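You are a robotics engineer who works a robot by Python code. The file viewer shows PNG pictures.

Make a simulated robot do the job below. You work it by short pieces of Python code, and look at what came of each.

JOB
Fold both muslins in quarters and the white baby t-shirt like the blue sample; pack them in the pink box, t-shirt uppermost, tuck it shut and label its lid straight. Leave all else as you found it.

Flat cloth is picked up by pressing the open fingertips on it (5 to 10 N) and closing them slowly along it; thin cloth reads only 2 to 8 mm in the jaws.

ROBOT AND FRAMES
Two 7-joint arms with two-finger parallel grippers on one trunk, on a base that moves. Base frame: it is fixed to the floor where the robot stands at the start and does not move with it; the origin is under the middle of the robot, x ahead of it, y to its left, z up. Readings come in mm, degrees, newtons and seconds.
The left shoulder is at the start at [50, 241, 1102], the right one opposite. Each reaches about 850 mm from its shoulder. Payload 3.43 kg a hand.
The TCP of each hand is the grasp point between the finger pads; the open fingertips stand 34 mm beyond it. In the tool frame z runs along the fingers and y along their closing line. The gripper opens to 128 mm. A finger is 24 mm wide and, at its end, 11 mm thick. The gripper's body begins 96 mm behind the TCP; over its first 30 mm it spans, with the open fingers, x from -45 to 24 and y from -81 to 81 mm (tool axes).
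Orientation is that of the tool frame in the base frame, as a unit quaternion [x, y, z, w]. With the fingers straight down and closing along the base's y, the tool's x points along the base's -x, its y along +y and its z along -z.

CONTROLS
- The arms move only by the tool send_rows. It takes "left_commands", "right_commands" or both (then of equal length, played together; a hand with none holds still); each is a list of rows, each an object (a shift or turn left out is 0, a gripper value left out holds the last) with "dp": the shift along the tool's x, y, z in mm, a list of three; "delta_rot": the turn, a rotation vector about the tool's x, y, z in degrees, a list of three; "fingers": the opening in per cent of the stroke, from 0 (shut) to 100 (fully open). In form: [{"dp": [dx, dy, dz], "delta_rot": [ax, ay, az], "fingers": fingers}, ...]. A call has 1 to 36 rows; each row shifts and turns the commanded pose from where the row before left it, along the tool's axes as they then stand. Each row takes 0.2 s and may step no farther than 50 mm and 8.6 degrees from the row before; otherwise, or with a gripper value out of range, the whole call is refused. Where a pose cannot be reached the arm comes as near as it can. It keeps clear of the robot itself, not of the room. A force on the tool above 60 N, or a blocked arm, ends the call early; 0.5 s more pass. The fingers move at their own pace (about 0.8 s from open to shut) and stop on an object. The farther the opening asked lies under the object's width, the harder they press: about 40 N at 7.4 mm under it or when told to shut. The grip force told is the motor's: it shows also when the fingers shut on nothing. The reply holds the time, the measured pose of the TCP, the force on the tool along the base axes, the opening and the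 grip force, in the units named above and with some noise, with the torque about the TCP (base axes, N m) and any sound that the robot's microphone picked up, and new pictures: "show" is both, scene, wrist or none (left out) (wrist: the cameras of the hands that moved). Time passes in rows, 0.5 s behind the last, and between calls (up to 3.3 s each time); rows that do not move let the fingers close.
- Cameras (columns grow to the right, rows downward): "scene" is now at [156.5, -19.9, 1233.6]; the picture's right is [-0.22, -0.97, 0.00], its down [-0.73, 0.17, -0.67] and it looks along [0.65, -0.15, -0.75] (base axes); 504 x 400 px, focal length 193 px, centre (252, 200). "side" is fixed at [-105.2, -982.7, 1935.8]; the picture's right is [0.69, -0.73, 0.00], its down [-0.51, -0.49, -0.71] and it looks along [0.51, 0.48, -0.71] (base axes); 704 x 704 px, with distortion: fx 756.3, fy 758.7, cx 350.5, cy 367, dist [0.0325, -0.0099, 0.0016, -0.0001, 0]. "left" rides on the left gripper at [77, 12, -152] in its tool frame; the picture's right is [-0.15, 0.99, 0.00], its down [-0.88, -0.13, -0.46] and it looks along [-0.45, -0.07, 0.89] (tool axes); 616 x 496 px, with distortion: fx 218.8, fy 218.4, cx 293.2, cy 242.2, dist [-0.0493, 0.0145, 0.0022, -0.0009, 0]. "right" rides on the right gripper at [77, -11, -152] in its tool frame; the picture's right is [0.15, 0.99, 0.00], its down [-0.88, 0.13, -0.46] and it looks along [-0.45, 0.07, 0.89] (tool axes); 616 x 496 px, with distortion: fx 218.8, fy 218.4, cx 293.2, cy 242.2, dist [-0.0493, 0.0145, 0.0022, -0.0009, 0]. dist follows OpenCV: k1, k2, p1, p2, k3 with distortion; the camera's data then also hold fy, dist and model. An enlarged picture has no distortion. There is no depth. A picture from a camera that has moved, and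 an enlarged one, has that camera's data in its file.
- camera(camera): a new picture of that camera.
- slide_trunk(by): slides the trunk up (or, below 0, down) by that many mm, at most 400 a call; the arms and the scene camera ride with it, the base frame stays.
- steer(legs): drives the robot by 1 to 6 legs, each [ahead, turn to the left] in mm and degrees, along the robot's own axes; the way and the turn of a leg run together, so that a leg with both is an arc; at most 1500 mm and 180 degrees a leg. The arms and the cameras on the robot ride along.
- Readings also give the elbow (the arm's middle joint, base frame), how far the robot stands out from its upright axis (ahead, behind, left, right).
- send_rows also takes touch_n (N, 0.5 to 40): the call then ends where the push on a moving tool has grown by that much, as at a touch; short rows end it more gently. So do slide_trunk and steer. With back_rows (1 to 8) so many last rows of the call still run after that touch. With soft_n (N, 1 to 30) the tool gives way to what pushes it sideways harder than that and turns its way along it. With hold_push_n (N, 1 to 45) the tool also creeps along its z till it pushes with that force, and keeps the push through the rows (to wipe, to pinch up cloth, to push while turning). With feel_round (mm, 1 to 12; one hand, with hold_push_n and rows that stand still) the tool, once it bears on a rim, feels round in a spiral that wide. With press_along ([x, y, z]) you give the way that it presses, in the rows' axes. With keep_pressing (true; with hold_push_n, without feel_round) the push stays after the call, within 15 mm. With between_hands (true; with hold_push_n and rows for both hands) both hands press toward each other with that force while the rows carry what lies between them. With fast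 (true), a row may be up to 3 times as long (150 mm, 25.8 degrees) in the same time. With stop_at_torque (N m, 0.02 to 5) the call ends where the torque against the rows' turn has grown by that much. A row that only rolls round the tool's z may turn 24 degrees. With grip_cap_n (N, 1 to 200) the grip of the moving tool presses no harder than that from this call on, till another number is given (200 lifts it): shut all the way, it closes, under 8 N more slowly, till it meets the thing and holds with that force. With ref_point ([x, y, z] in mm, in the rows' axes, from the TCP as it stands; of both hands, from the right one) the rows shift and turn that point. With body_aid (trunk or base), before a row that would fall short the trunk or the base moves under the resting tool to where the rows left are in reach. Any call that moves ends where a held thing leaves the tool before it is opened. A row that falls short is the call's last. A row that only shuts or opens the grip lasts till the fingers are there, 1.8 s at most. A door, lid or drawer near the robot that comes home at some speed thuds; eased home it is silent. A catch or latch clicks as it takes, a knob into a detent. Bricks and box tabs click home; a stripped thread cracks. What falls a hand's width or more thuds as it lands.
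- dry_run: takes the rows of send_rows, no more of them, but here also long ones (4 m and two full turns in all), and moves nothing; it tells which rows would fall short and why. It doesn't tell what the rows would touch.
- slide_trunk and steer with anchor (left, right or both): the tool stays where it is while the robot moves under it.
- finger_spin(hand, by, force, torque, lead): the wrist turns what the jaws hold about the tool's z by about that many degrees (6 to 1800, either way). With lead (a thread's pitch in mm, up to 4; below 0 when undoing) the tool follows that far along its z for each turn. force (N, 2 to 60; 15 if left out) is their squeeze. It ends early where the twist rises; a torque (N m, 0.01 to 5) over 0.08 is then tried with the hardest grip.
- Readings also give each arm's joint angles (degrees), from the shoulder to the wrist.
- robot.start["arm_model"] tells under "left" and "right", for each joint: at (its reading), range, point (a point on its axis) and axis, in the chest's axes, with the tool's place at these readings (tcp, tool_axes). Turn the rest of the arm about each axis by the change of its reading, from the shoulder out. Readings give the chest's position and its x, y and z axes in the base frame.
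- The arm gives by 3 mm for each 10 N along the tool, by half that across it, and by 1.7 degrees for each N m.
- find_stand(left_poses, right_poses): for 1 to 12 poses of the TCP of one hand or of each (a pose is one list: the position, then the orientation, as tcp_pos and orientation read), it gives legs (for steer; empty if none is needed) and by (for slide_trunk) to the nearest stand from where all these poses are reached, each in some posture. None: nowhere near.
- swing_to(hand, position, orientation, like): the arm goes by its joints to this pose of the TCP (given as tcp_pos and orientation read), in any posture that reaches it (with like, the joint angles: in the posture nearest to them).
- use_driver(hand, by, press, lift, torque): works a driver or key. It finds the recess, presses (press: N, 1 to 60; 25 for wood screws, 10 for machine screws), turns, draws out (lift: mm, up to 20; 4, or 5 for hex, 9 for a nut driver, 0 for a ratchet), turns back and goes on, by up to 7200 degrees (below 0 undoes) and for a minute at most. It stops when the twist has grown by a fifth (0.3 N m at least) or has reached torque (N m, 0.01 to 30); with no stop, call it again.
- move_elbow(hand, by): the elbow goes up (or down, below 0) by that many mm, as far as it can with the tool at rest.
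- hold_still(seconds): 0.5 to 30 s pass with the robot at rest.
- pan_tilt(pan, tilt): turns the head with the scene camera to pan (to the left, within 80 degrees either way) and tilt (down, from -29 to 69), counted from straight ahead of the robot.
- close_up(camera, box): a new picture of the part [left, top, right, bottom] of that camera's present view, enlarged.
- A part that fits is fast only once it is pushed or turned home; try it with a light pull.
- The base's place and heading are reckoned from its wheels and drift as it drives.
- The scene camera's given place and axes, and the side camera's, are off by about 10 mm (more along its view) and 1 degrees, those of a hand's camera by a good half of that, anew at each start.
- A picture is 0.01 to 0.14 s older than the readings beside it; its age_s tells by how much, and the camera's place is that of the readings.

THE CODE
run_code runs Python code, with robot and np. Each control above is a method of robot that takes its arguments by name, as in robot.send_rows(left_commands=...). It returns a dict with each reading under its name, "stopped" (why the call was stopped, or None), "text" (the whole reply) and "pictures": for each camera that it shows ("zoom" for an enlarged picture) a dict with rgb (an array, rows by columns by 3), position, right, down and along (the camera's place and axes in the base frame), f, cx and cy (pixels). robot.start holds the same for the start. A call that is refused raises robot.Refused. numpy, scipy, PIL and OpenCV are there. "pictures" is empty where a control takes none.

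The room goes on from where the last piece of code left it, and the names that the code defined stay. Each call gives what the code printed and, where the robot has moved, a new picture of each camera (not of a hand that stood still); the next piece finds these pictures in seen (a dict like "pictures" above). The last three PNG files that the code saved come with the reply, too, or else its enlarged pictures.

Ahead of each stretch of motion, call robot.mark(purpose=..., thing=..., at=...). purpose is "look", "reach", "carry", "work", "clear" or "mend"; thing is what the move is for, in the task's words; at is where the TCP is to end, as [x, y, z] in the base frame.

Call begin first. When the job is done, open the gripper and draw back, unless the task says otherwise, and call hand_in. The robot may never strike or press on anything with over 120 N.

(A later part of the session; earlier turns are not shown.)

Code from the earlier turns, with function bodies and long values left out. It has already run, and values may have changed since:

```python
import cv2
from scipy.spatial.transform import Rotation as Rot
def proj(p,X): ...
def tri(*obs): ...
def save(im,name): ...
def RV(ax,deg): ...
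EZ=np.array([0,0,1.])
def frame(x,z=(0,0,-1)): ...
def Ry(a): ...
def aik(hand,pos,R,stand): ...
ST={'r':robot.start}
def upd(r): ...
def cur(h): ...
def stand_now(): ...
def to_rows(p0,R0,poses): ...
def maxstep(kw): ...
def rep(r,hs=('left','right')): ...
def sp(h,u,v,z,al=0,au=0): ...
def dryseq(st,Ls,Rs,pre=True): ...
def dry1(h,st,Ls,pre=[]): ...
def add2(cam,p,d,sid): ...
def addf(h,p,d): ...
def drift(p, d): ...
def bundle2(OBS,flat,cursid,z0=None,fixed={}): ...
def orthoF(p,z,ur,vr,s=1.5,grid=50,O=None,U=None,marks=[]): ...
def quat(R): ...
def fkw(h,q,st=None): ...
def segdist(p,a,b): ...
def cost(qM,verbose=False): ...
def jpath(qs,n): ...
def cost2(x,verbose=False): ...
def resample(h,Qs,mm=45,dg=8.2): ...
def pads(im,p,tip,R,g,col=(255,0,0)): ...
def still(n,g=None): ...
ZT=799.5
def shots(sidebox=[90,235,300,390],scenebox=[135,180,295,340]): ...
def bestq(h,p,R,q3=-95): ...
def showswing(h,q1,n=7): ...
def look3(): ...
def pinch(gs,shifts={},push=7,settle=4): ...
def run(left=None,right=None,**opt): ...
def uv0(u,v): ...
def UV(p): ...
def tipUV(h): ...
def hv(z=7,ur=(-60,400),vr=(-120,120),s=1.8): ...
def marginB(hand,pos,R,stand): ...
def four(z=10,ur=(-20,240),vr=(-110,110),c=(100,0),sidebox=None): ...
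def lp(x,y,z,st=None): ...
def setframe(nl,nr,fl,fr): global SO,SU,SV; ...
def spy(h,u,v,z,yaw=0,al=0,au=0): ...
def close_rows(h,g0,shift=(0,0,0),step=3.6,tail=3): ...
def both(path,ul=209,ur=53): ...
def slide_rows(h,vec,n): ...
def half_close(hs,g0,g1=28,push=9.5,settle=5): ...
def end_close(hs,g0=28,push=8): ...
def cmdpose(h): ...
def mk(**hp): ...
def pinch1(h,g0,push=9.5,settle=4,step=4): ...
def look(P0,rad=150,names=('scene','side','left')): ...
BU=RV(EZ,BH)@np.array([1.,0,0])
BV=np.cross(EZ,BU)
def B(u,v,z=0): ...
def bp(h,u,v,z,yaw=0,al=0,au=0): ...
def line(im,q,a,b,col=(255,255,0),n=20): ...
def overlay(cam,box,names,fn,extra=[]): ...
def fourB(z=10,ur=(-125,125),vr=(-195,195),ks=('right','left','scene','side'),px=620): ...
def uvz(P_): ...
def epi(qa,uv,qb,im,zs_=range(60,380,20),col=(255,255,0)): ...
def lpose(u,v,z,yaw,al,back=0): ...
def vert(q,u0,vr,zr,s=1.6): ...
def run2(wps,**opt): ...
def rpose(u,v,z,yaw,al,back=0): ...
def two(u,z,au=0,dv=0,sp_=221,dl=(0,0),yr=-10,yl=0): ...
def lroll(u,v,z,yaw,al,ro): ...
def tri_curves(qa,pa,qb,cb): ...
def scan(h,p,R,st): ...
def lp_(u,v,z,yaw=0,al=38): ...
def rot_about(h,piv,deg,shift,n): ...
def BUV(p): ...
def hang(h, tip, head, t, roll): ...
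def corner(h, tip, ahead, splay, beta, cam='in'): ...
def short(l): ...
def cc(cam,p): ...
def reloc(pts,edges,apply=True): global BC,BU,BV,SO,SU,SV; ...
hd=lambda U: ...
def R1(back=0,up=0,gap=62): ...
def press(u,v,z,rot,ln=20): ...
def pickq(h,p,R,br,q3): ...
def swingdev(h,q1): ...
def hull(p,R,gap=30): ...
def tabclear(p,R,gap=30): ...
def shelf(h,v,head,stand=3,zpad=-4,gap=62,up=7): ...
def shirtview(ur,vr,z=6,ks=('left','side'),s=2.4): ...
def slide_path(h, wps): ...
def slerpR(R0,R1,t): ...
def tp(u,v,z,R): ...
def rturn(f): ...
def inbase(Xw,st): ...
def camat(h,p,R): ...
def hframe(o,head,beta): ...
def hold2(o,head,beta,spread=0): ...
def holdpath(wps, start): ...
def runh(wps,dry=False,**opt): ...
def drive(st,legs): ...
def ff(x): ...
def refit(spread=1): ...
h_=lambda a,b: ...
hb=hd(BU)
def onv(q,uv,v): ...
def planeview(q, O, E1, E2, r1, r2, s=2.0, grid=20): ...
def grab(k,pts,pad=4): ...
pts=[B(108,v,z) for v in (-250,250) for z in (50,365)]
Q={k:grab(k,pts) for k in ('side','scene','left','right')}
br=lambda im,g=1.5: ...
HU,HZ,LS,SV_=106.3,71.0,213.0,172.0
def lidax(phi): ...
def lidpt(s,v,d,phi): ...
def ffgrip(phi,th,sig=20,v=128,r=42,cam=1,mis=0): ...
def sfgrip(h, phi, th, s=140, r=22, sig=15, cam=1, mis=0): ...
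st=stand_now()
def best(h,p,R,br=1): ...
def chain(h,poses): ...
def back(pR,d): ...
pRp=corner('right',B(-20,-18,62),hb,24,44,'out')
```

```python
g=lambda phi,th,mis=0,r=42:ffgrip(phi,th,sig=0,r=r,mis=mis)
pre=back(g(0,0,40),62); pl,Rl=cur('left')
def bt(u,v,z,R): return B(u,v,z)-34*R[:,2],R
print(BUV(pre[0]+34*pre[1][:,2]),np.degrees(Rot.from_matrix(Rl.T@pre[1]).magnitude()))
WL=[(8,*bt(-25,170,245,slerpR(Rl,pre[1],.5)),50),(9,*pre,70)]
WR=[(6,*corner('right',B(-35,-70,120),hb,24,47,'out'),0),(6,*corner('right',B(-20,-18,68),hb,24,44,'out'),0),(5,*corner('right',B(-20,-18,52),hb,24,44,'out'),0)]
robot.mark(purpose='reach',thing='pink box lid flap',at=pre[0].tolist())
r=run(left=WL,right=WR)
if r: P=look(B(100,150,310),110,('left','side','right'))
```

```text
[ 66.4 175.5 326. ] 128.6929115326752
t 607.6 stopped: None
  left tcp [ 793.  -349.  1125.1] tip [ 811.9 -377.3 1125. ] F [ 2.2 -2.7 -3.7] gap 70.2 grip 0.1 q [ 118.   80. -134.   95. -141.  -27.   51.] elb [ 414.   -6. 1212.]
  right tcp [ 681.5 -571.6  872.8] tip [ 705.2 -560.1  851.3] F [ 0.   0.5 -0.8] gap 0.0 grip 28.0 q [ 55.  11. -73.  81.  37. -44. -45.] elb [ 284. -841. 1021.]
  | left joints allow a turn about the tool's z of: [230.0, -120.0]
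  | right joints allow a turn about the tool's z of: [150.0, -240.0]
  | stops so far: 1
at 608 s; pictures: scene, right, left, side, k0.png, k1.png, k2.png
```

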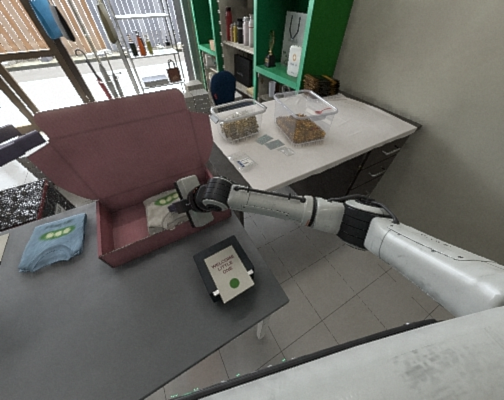

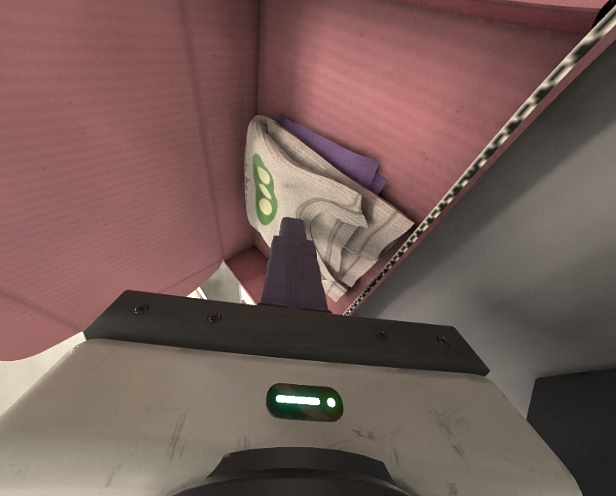

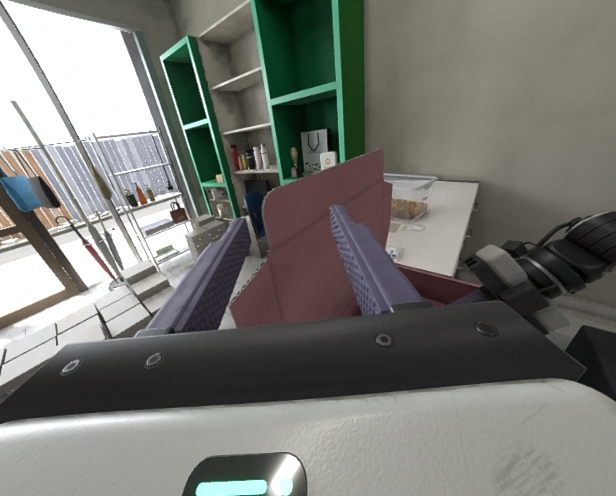

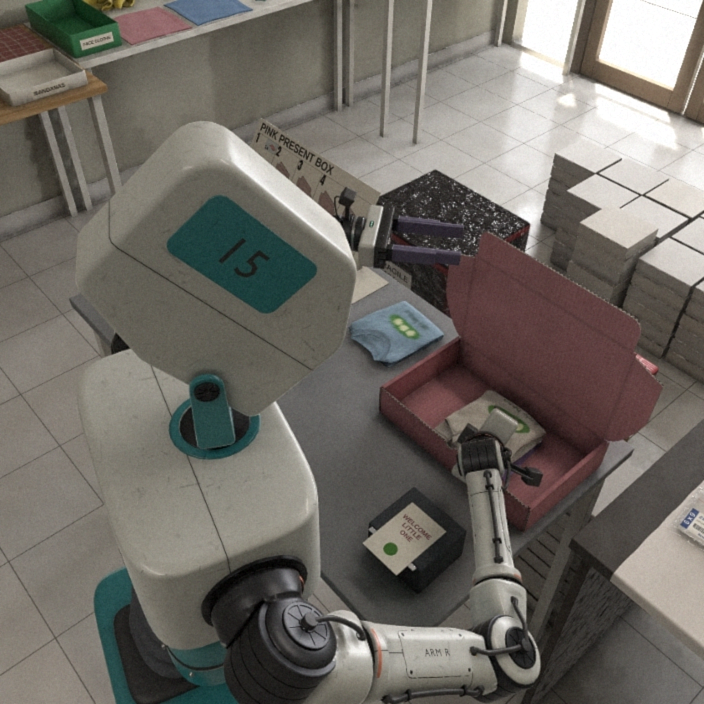

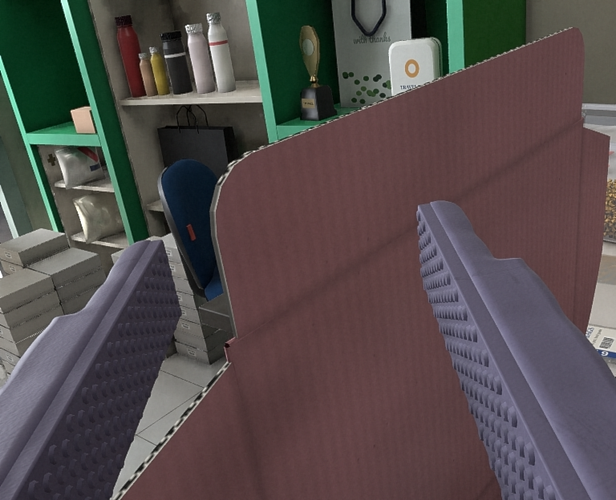

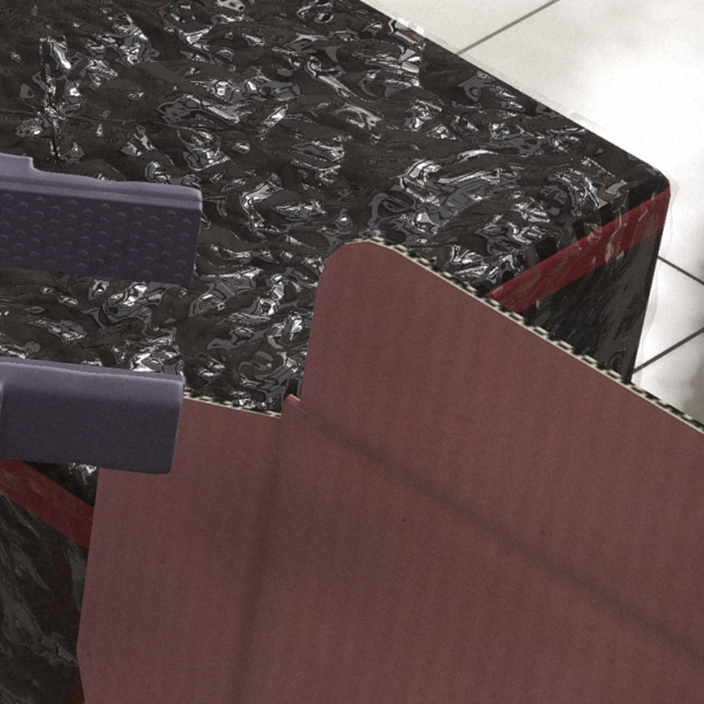

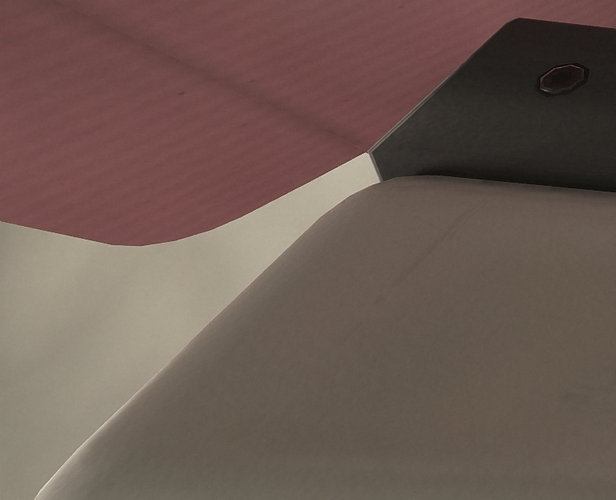

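```python
Xw,e=tri((cc('left',P['left']),(226,345)),(cc('side',P['side']),(290,395))); print('crease corner',BUV(Xw).round(1),np.round(e,1))
Xw,e=tri((cc('left',P['left']),(229,362)),(cc('side',P['side']),(281,416))); print('side flap root',BUV(Xw).round(1),np.round(e,1))
paR=(cur('right')[1].T@np.array([0,0,-1.])).tolist()
robot.mark(purpose='work',thing='packed clothes',at=corner('right',B(-8,-18,30),hb,24,44,'out')[0].tolist())
r=upd(robot.send_rows(right_commands=still(8),hold_push_n=5,press_along=paR,keep_pressing=True)); rep(r,['right']); p,R=cur('right'); print(BUV(p+34*R[:,2]))
P2=look(B(-20,-18,35),120,('right','side','scene'))
```

```text
crease corner [109.8 172.1 283.9] [1.4 1.4]
side flap root [108.8 173.  277.3] [1.6 1.6]
t 609.6 stopped: None
  right tcp [ 681.3 -571.   853.2] tip [ 705.  -559.5  831.7] F [0.  0.1 0. ] gap 0.0 grip 27.2 q [ 54.  10. -74.  78.  36. -42. -45.] elb [ 280. -836. 1014.]
  | right joints allow a turn about the tool's z of: [140.0, -240.0]
  | stops so far: 1
[-20.2 -17.5  32.2]
at 611 s; pictures: scene, right, left, side, k0.png, k1.png, k2.png
```

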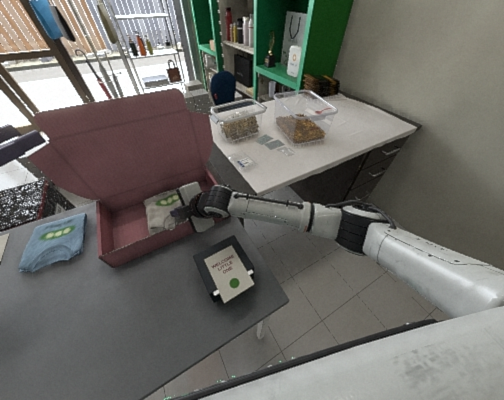

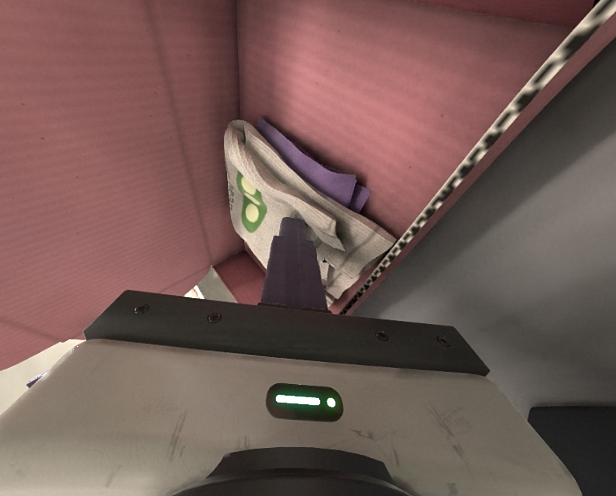

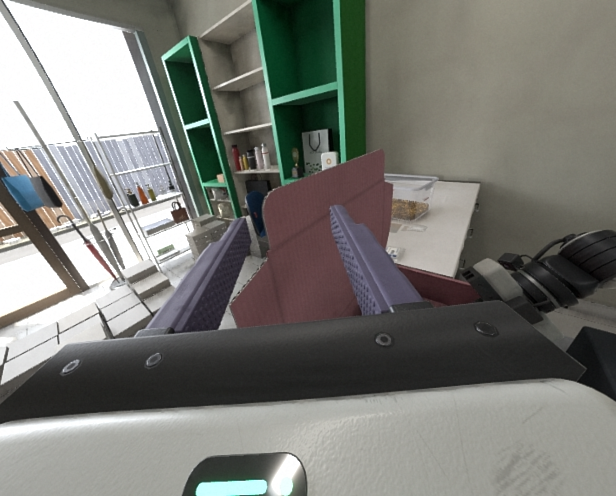

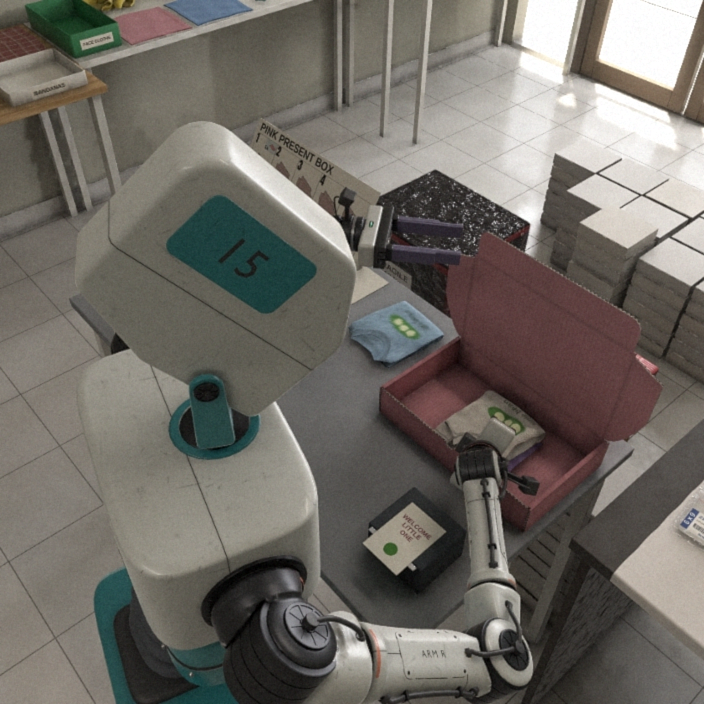

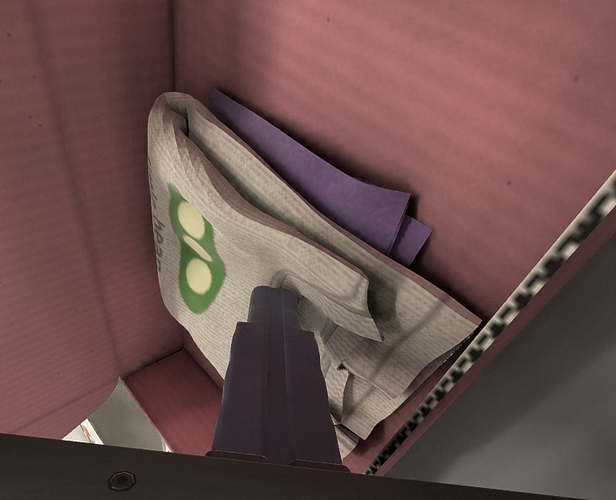

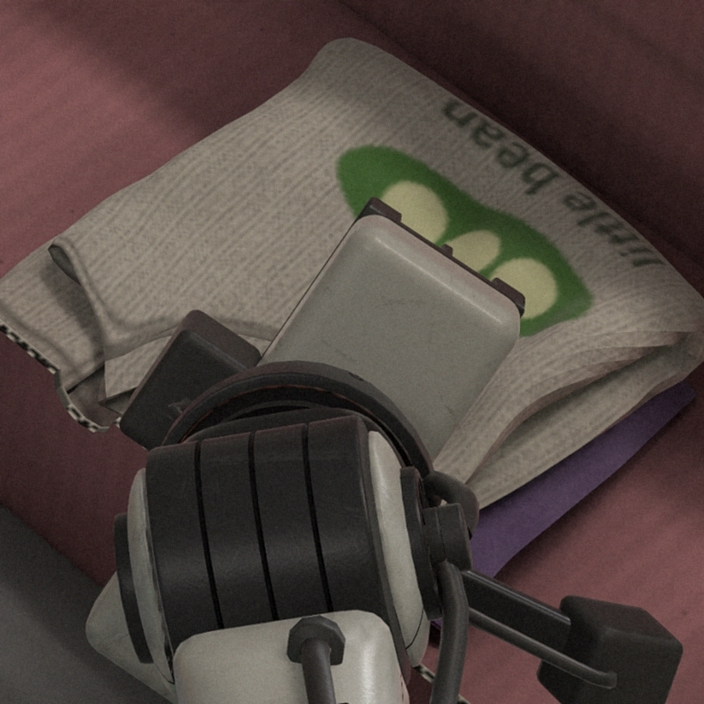

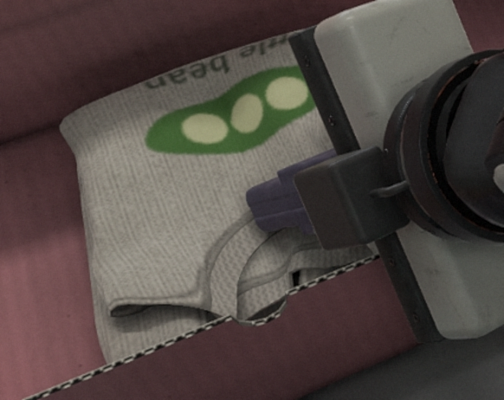

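```python
p,R=cur('right'); t0=p+34*R[:,2]; print(BUV(t0))
poses=[]
for i in range(9):
    f=min(1,(i+1)/4); s_=max(0,(i-3)/5); Q=RV(BV,4*f)@R; poses.append((t0+12*s_*BU-34*Q[:,2],Q))
r=upd(robot.send_rows(right_commands=to_rows(p,R,poses),hold_push_n=5,press_along=paR,keep_pressing=True)); rep(r,['right']); p,R=cur('right'); print(BUV(p+34*R[:,2]))
P2=fourB(25,(-125,125),(-130,120),ks=('right','scene','side'),px=480)
```

```text
[-20.2 -17.5  32.2]
t 616.3 stopped: None
  right tcp [ 693.6 -572.4  848.4] tip [ 715.8 -560.6  825.5] F [-1.5  0.8  5. ] gap 0.0 grip 28.0 q [ 56.   8. -74.  72.  44. -42. -50.] elb [ 294. -827. 1025.]
  | right joints allow a turn about the tool's z of: [170.0, -240.0]
  | stops so far: 1
[ -9.3 -17.5  26. ]
at 617 s; pictures: scene, right, side, k1.png, k2.png, o1.png
```

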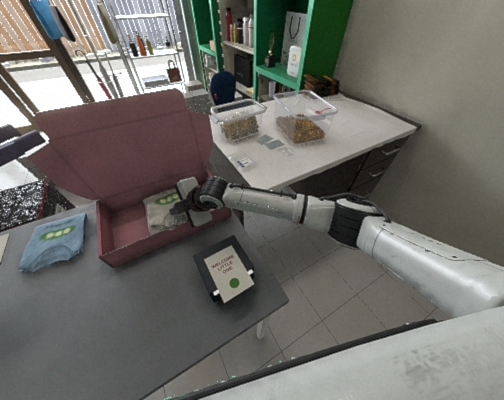

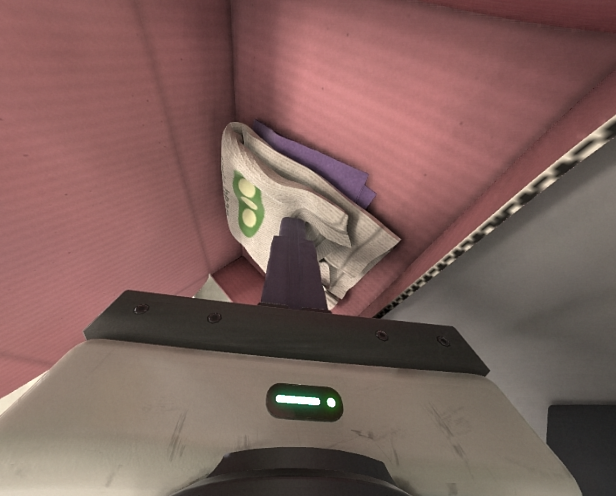

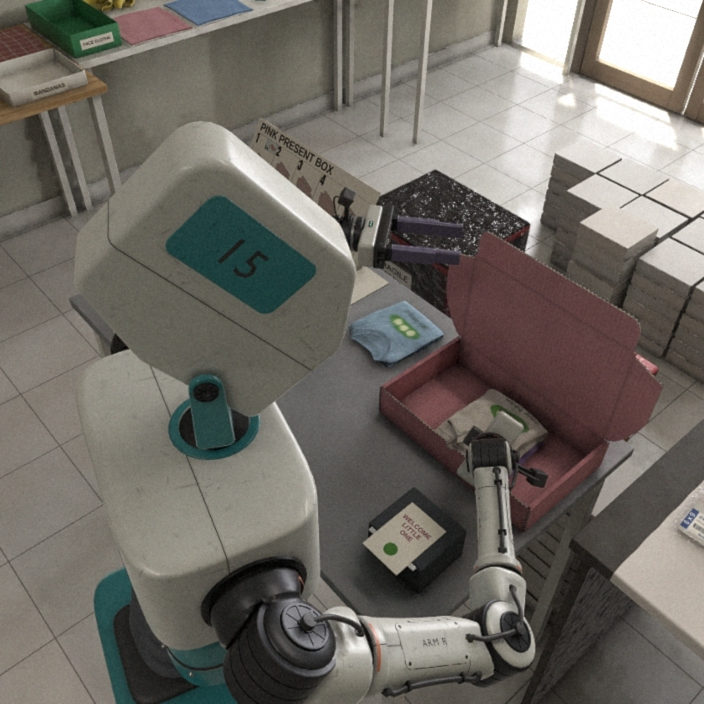

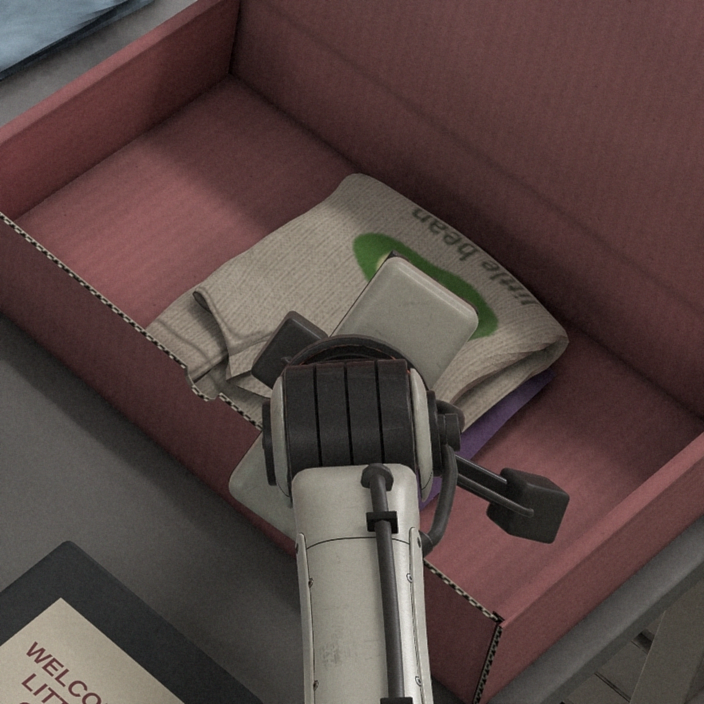

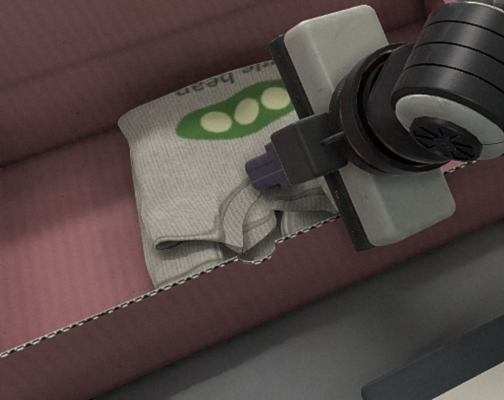

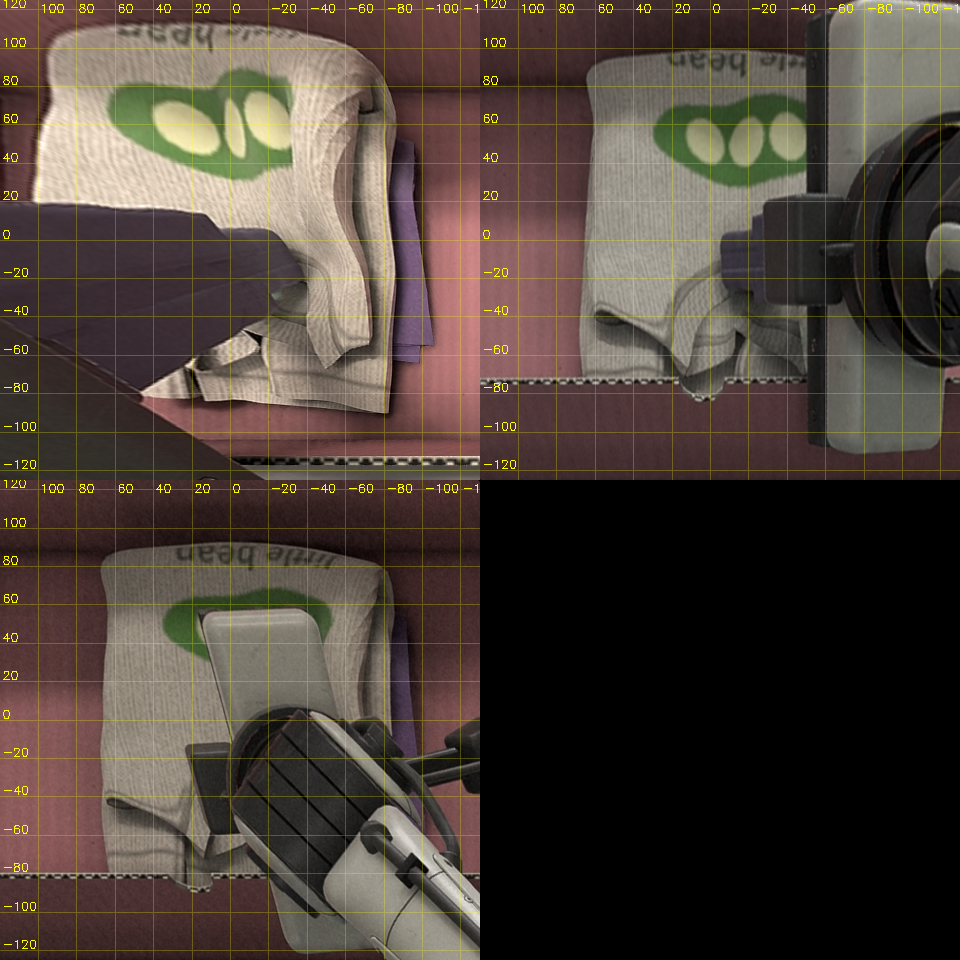

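```python
W1=[(5,*g(-0.8,0,40),70),(3,*g(7,0,28),52),(3,*g(16,0,12),28),(3,*g(24,0,0),8)]
print(chain('left',[w[1:3] for w in W1]+[g(24,t) for t in range(10,141,10)]))
robot.mark(purpose='work',thing='pink box lid flap',at=W1[-1][1].tolist())
r=run(left=W1)
if r:
    rep(r,['right'])
    P=look(lidpt(213,150,0,24),110,('left','side','scene'))
```

```text
every row is in reach
t 621.7 stopped: None
  left tcp [ 747.7 -384.1 1102.9] tip [ 743.9 -417.9 1102.8] F [ 4.2 -1.2 -2.8] gap 9.0 grip 0.6 q [ 101.   57. -132.   58. -152.  -82.   42.] elb [ 501.  -95. 1215.]
  | left joints allow a turn about the tool's z of: [220.0, -130.0]
  | stops so far: 1
t 621.7 stopped: None
  right tcp [ 694.6 -572.7  848.4] tip [ 716.9 -561.   825.6] F [ 0.  -0.6  5.1] gap 0.0 grip 28.0 q [ 56.   7. -74.  72.  44. -42. -50.] elb [ 294. -826. 1025.]
  | left joints allow a turn about the tool's z of: [220.0, -130.0]
  | stops so far: 1
at 622 s; pictures: scene, left, side, k0.png, k1.png, k2.png
```

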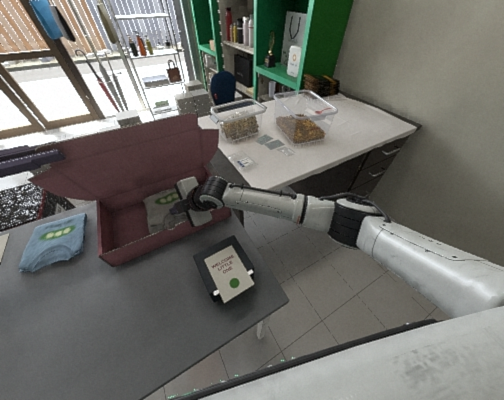

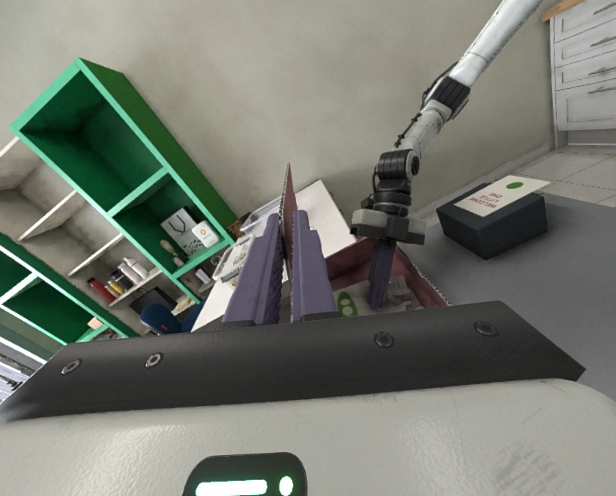

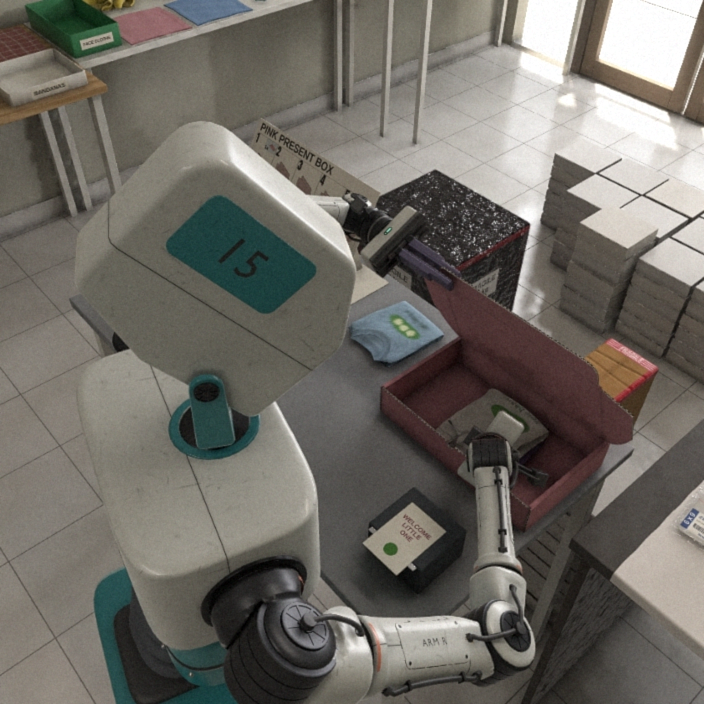

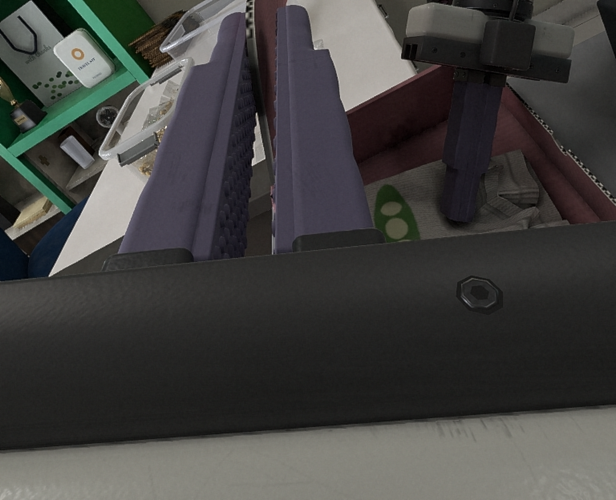

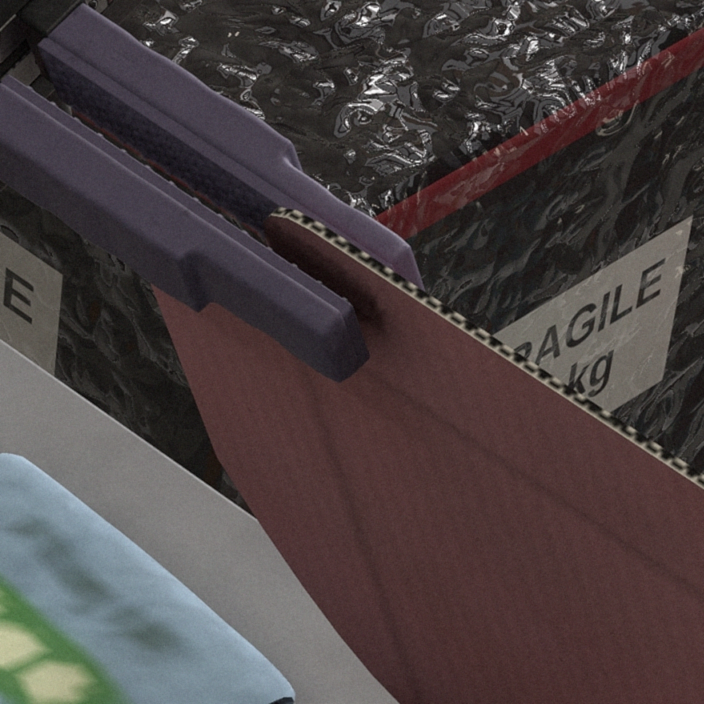

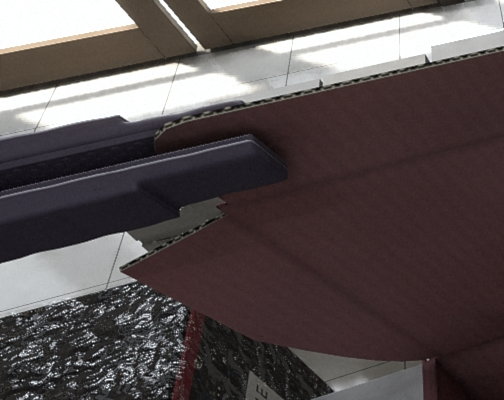

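```python
def g2(phi,th,lead,r=42):
    p0,R0=ffgrip(phi,th,sig=0,r=r); tip=p0+34*R0[:,2]; R=ffgrip(phi,th+lead,sig=0,r=r)[1]; return tip-34*R[:,2],R
poses=[(*g2(24,t,min(8,t/2)),7) for t in np.linspace(6,72,12)]
rows=to_rows(*cur('left'),poses); print(maxstep({'left_commands':rows}))
robot.mark(purpose='work',thing='pink box lid flap',at=poses[-1][0].tolist())
r=upd(robot.send_rows(left_commands=rows)); rep(r); print(r.get('left_wrist_torque'),[l for l in r['text'].split('\n') if 'torque' in l])
P=look(lidpt(170,120,0,24),150,('left','side','scene'))
```

```text
{'left_commands': (np.float64(5.0), np.float64(9.0), 12)}
Traceback (most recent call last):
  File "code246", line 6, in <module>
    r=upd(robot.send_rows(left_commands=rows)); rep(r); print(r.get('left_wrist_torque'),[l for l in r['text'].split('\n') if 'torque' in l])
          ~~~~~~~~~~~~~~~^^^^^^^^^^^^^^^^^^^^
Refused: row 2 steps farther than a row can; nothing moved
at 622 s; pictures: scene, side
```

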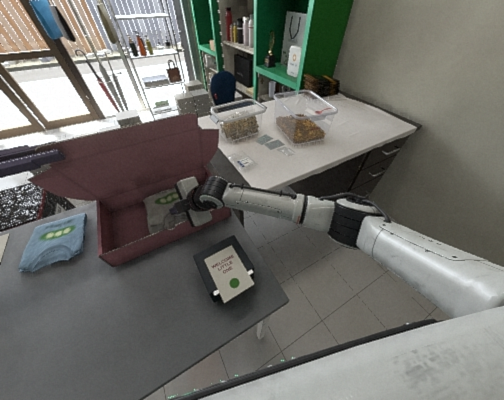

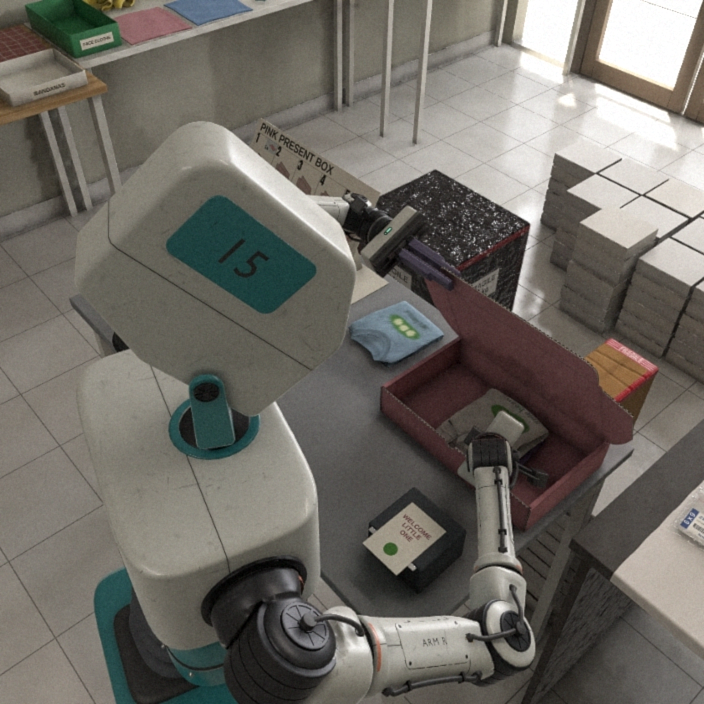

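```python
poses=[(*g2(24,t,min(8,t/4)),7) for t in np.linspace(6,72,12)]
rows=to_rows(*cur('left'),poses); print(maxstep({'left_commands':rows}))
r=upd(robot.send_rows(left_commands=rows)); rep(r); print([l for l in r['text'].split('\n') if 'torque' in l])
P=look(lidpt(170,120,0,24),150,('left','side','scene'))
```

```text
{'left_commands': (np.float64(5.0), np.float64(7.5), 12)}
t 624.7 stopped: None
  left tcp [ 721.  -380.8 1062.2] tip [ 717.5 -414.6 1062.3] F [-0.3 -1.9  1.2] gap 8.3 grip 8.9 q [  90.   64. -117.   65. -162.  -77.  -39.] elb [ 483.  -69. 1182.]
  right tcp [ 694.9 -573.   848.6] tip [ 717.3 -561.3  825.8] F [ 1.6 -0.1  4.6] gap 0.0 grip 27.9 q [ 56.   7. -74.  72.  43. -42. -50.] elb [ 295. -826. 1025.]
  | left joints allow a turn about the tool's z of: [130.0, -220.0]
  | stops so far: 1
['left_torque: [-0.75, 0.05, -0.46]', 'right_torque: [0.02, 0.06, 0.27]']
at 625 s; pictures: scene, left, side, k0.png, k1.png, k2.png
```

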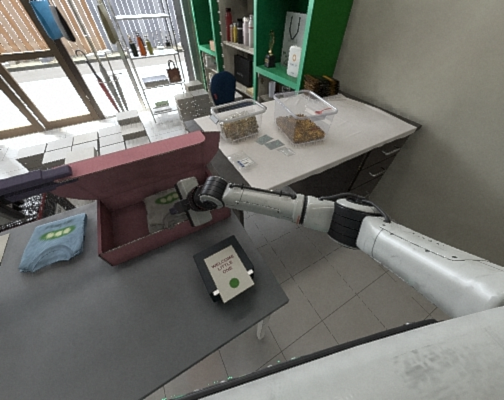

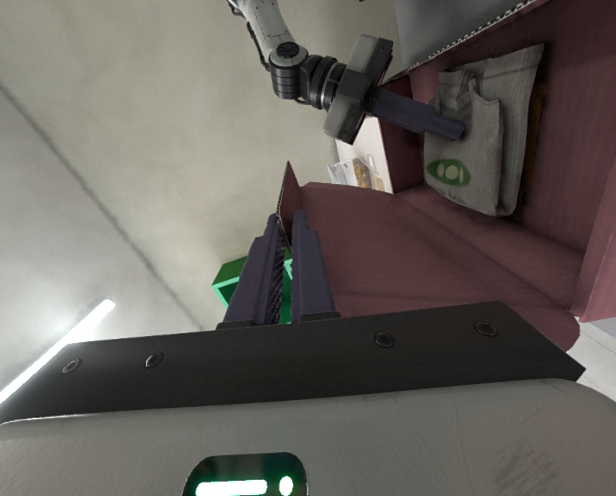

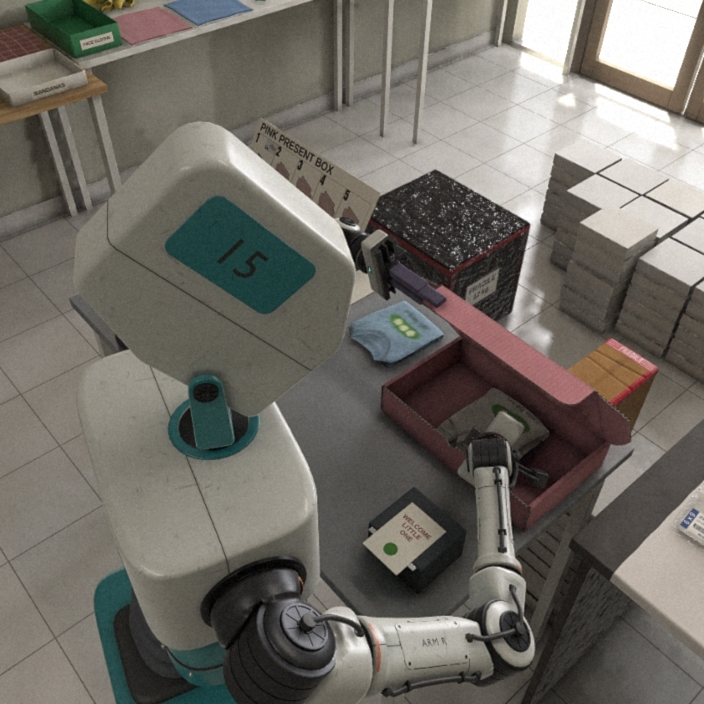

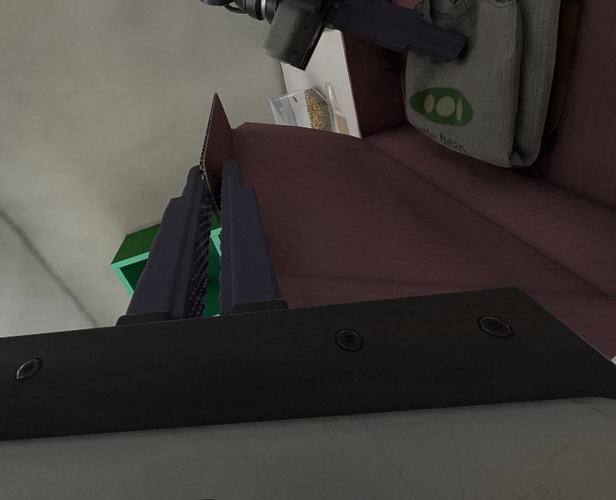

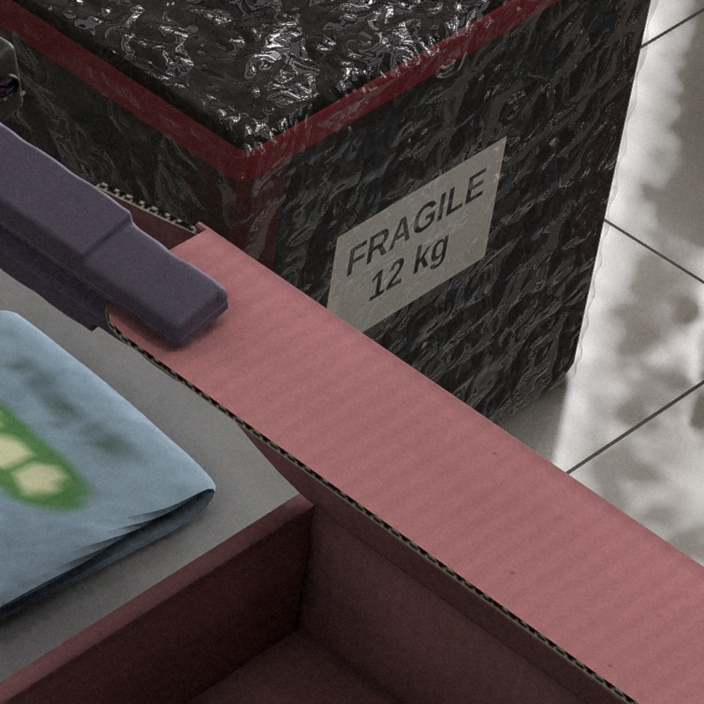

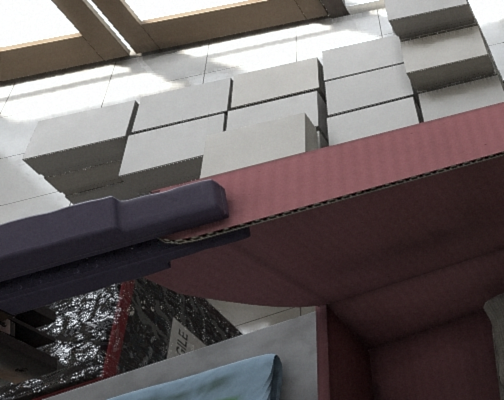

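```python
poses=[(*g2(24,t,8+4*(t-72)/64),7) for t in np.linspace(78.4,136,10)]
rows=to_rows(*cur('left'),poses); print(maxstep({'left_commands':rows})); d=robot.dry_run(left_commands=rows); print(d['text'])
if 'every row' in d['text']:
    robot.mark(purpose='work',thing='pink box lid flap',at=poses[-1][0].tolist())
    r=upd(robot.send_rows(left_commands=rows)); rep(r)
    P=look(lidpt(170,120,0,24),150,('left','side','scene'))
```

```text
{'left_commands': (np.float64(6.5), np.float64(7.2), 10)}
every row is in reach
t 626.7 stopped: stopped in row 7 (left hand): the held thing left the tool; the commanded pose is now the measured one
  left tcp [ 734.7 -382.  1037.2] tip [ 730.9 -415.8 1037.4] F [ 1.  -1.3 -0.5] gap 8.3 grip 4.7 q [  86.   58. -119.   56. -158.  -82.  -83.] elb [ 499.  -91. 1170.]
  right tcp [ 694.9 -572.5  848.5] tip [ 717.2 -560.7  825.7] F [ 0.6 -0.3  4.5] gap 0.0 grip 27.5 q [ 56.   7. -74.  72.  44. -42. -50.] elb [ 295. -826. 1024.]
  | left joints allow a turn about the tool's z of: [90.0, -260.0]
  | stops so far: 1
  | stopped in row 7 (left hand): the held thing left the tool; the commanded pose is now the measured one
at 627 s; pictures: scene, left, side, k0.png, k1.png, k2.png
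```

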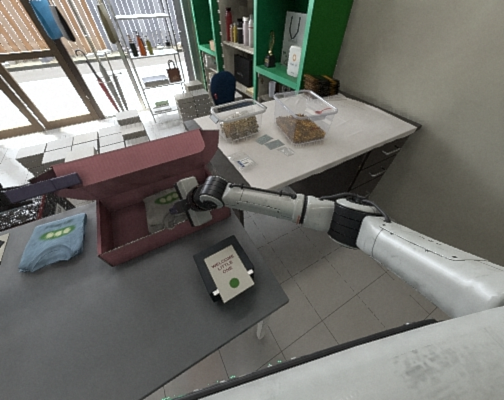

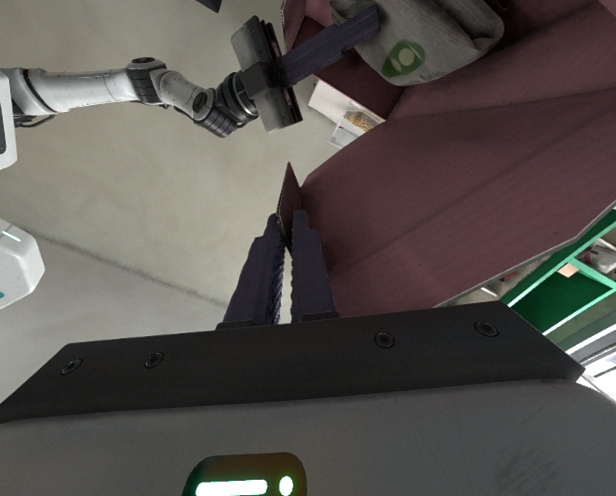

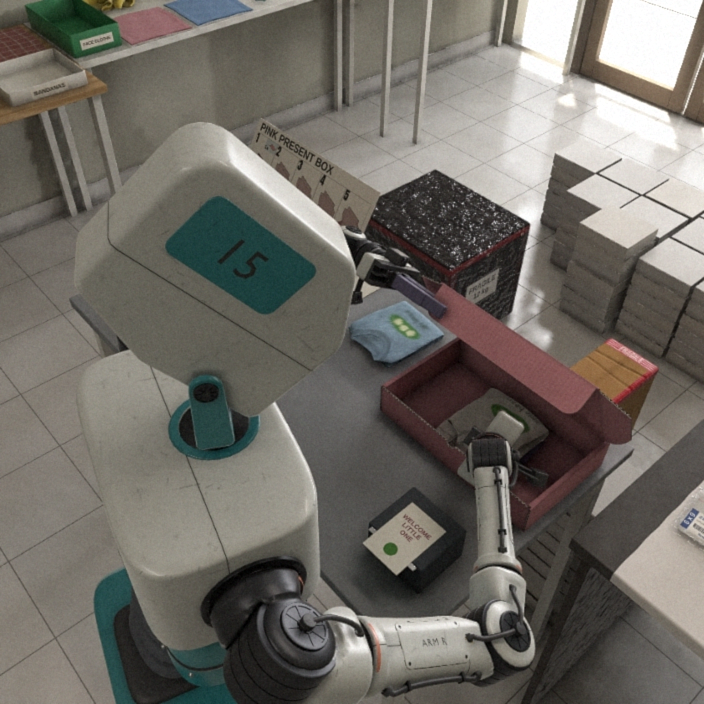

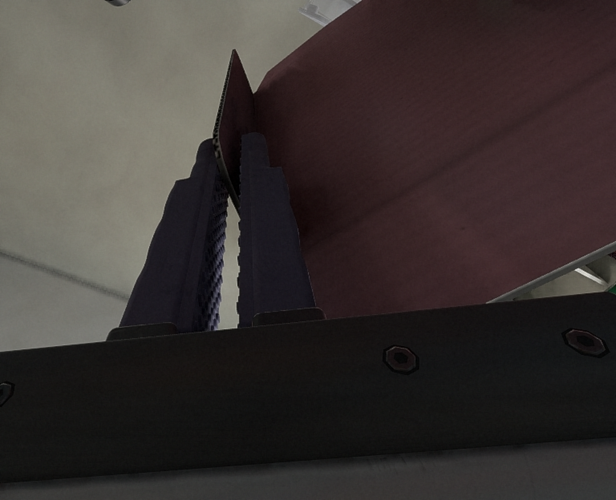

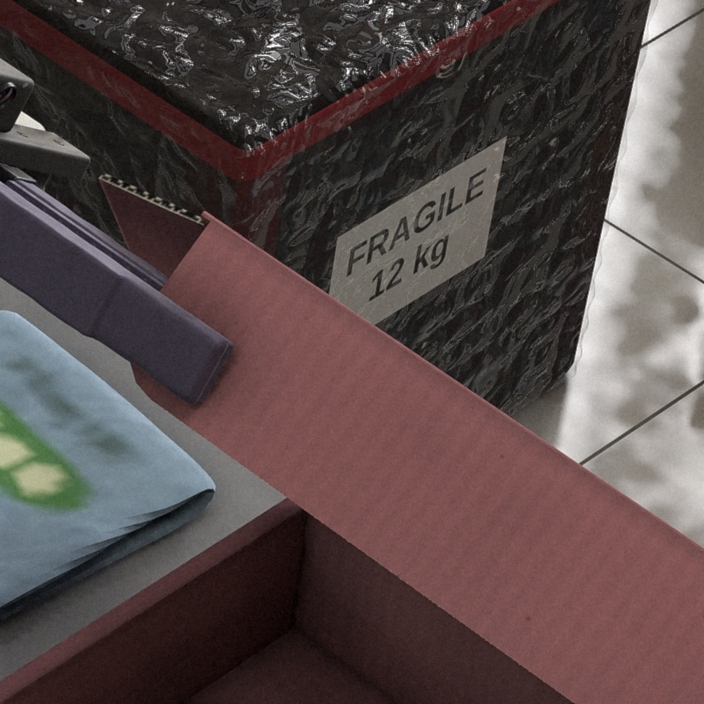

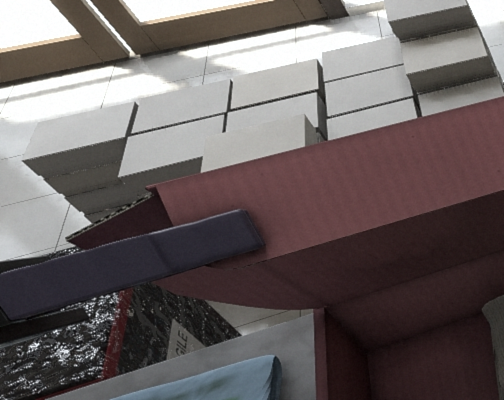

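```python
BX=dict(phi=22,tf=112,tl=0,tr=0)
def boxpts(b):
    phi=b['phi']; es,ed=lidax(phi); ef,_=lidax(phi+b['tf']); N={}
    for nm,sg,t in (('L',1,b['tl']),('R',-1,b['tr'])):
        e=sg*BV*np.cos(np.radians(t))+ed*np.sin(np.radians(t)); o=lambda s,d:lidpt(s,sg*SV_,0,phi)+d*e
        N['h'+nm]=o(0,0); N['c'+nm]=o(LS,0); N['root'+nm]=o(206,0); N['top'+nm]=o(186,59); N['low'+nm]=o(92,59)
        N['curve'+nm]=np.array([o(*a) for a in ((206,0),(186,59),(92,59),(69,52),(49,43),(29,33),(9,15),(2,0))])
        N['f0'+nm]=lidpt(LS,sg*167,0,phi); N['f1'+nm]=N['f0'+nm]+44*ef; N['f2'+nm]=lidpt(LS,sg*149,0,phi)+62*ef
        N['rimF'+nm]=B(-108.5,sg*182,70); N['rimB'+nm]=B(108,sg*182,70); N['botF'+nm]=B(-108.5,sg*182,0)
    return N
def boxlines(b):
    N=boxpts(b); P_=lambda *a:np.array([N[k] for k in a])
    return [P_('hL','cL','cR','hR','hL'),P_('f0L','f1L','f2L','f2R','f1R','f0R'),N['curveL'],N['curveR'],P_('rimBL','rimFL','rimFR','rimBR'),P_('rimFL','botFL','botFR','rimFR')]
def drawbox(q,b,gain=1.4):
    im=br(q['rgb'],gain).copy()
    for L in boxlines(b):
        D=np.vstack([np.linspace(L[i],L[i+1],14) for i in range(len(L)-1)])
        for u_,v_ in proj(q,D):
            if 0<=u_<im.shape[1] and 0<=v_<im.shape[0]: cv2.circle(im,(int(round(u_)),int(round(v_))),1,(0,255,0),-1)
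    return im
def seebox(b=None,ks=('side','scene'),up=(1,1.6,1)):
    b=b or BX; pts=np.vstack(boxlines(b)); Q={}
    for i,k in enumerate(ks):
        q=grab(k,pts,12); Q[k]=q; im=drawbox(q,b)
        save(cv2.resize(im,None,fx=2,fy=2) if k=='scene' else (cv2.resize(im,None,fx=1.4,fy=1.4)),'k%d.png'%i)
    return Q
Xw,e=tri((cc('side',P['side']),(206,213)),(cc('scene',P['scene']),(150,187))); c=BUV(Xw); print('crease',c.round(1),np.round(e,1),'phi',np.degrees(np.arctan2(HU-c[0],c[2]-HZ)).round(1))
p,R=cur('left'); t=BUV(p+34*R[:,2]); print('tip',t.round(1),'flap dir',np.degrees(np.arctan2(c[0]-t[0],t[2]-c[2])).round(1),'hand',np.degrees(np.arctan2(-R[:,0]@BU,R[2,0])).round(1),'r',np.hypot(c[0]-t[0],t[2]-c[2]).round(1))
Q=seebox(ks=('side','scene','left'))
```

```text
crease [ 21.2 171.3 262.9] [0.3 0.3] phi 23.9
tip [ -9.9 128.1 237.9] flap dir 128.9 hand 145.1 r 39.9
at 627 s; pictures: k0.png, k1.png, k2.png
```

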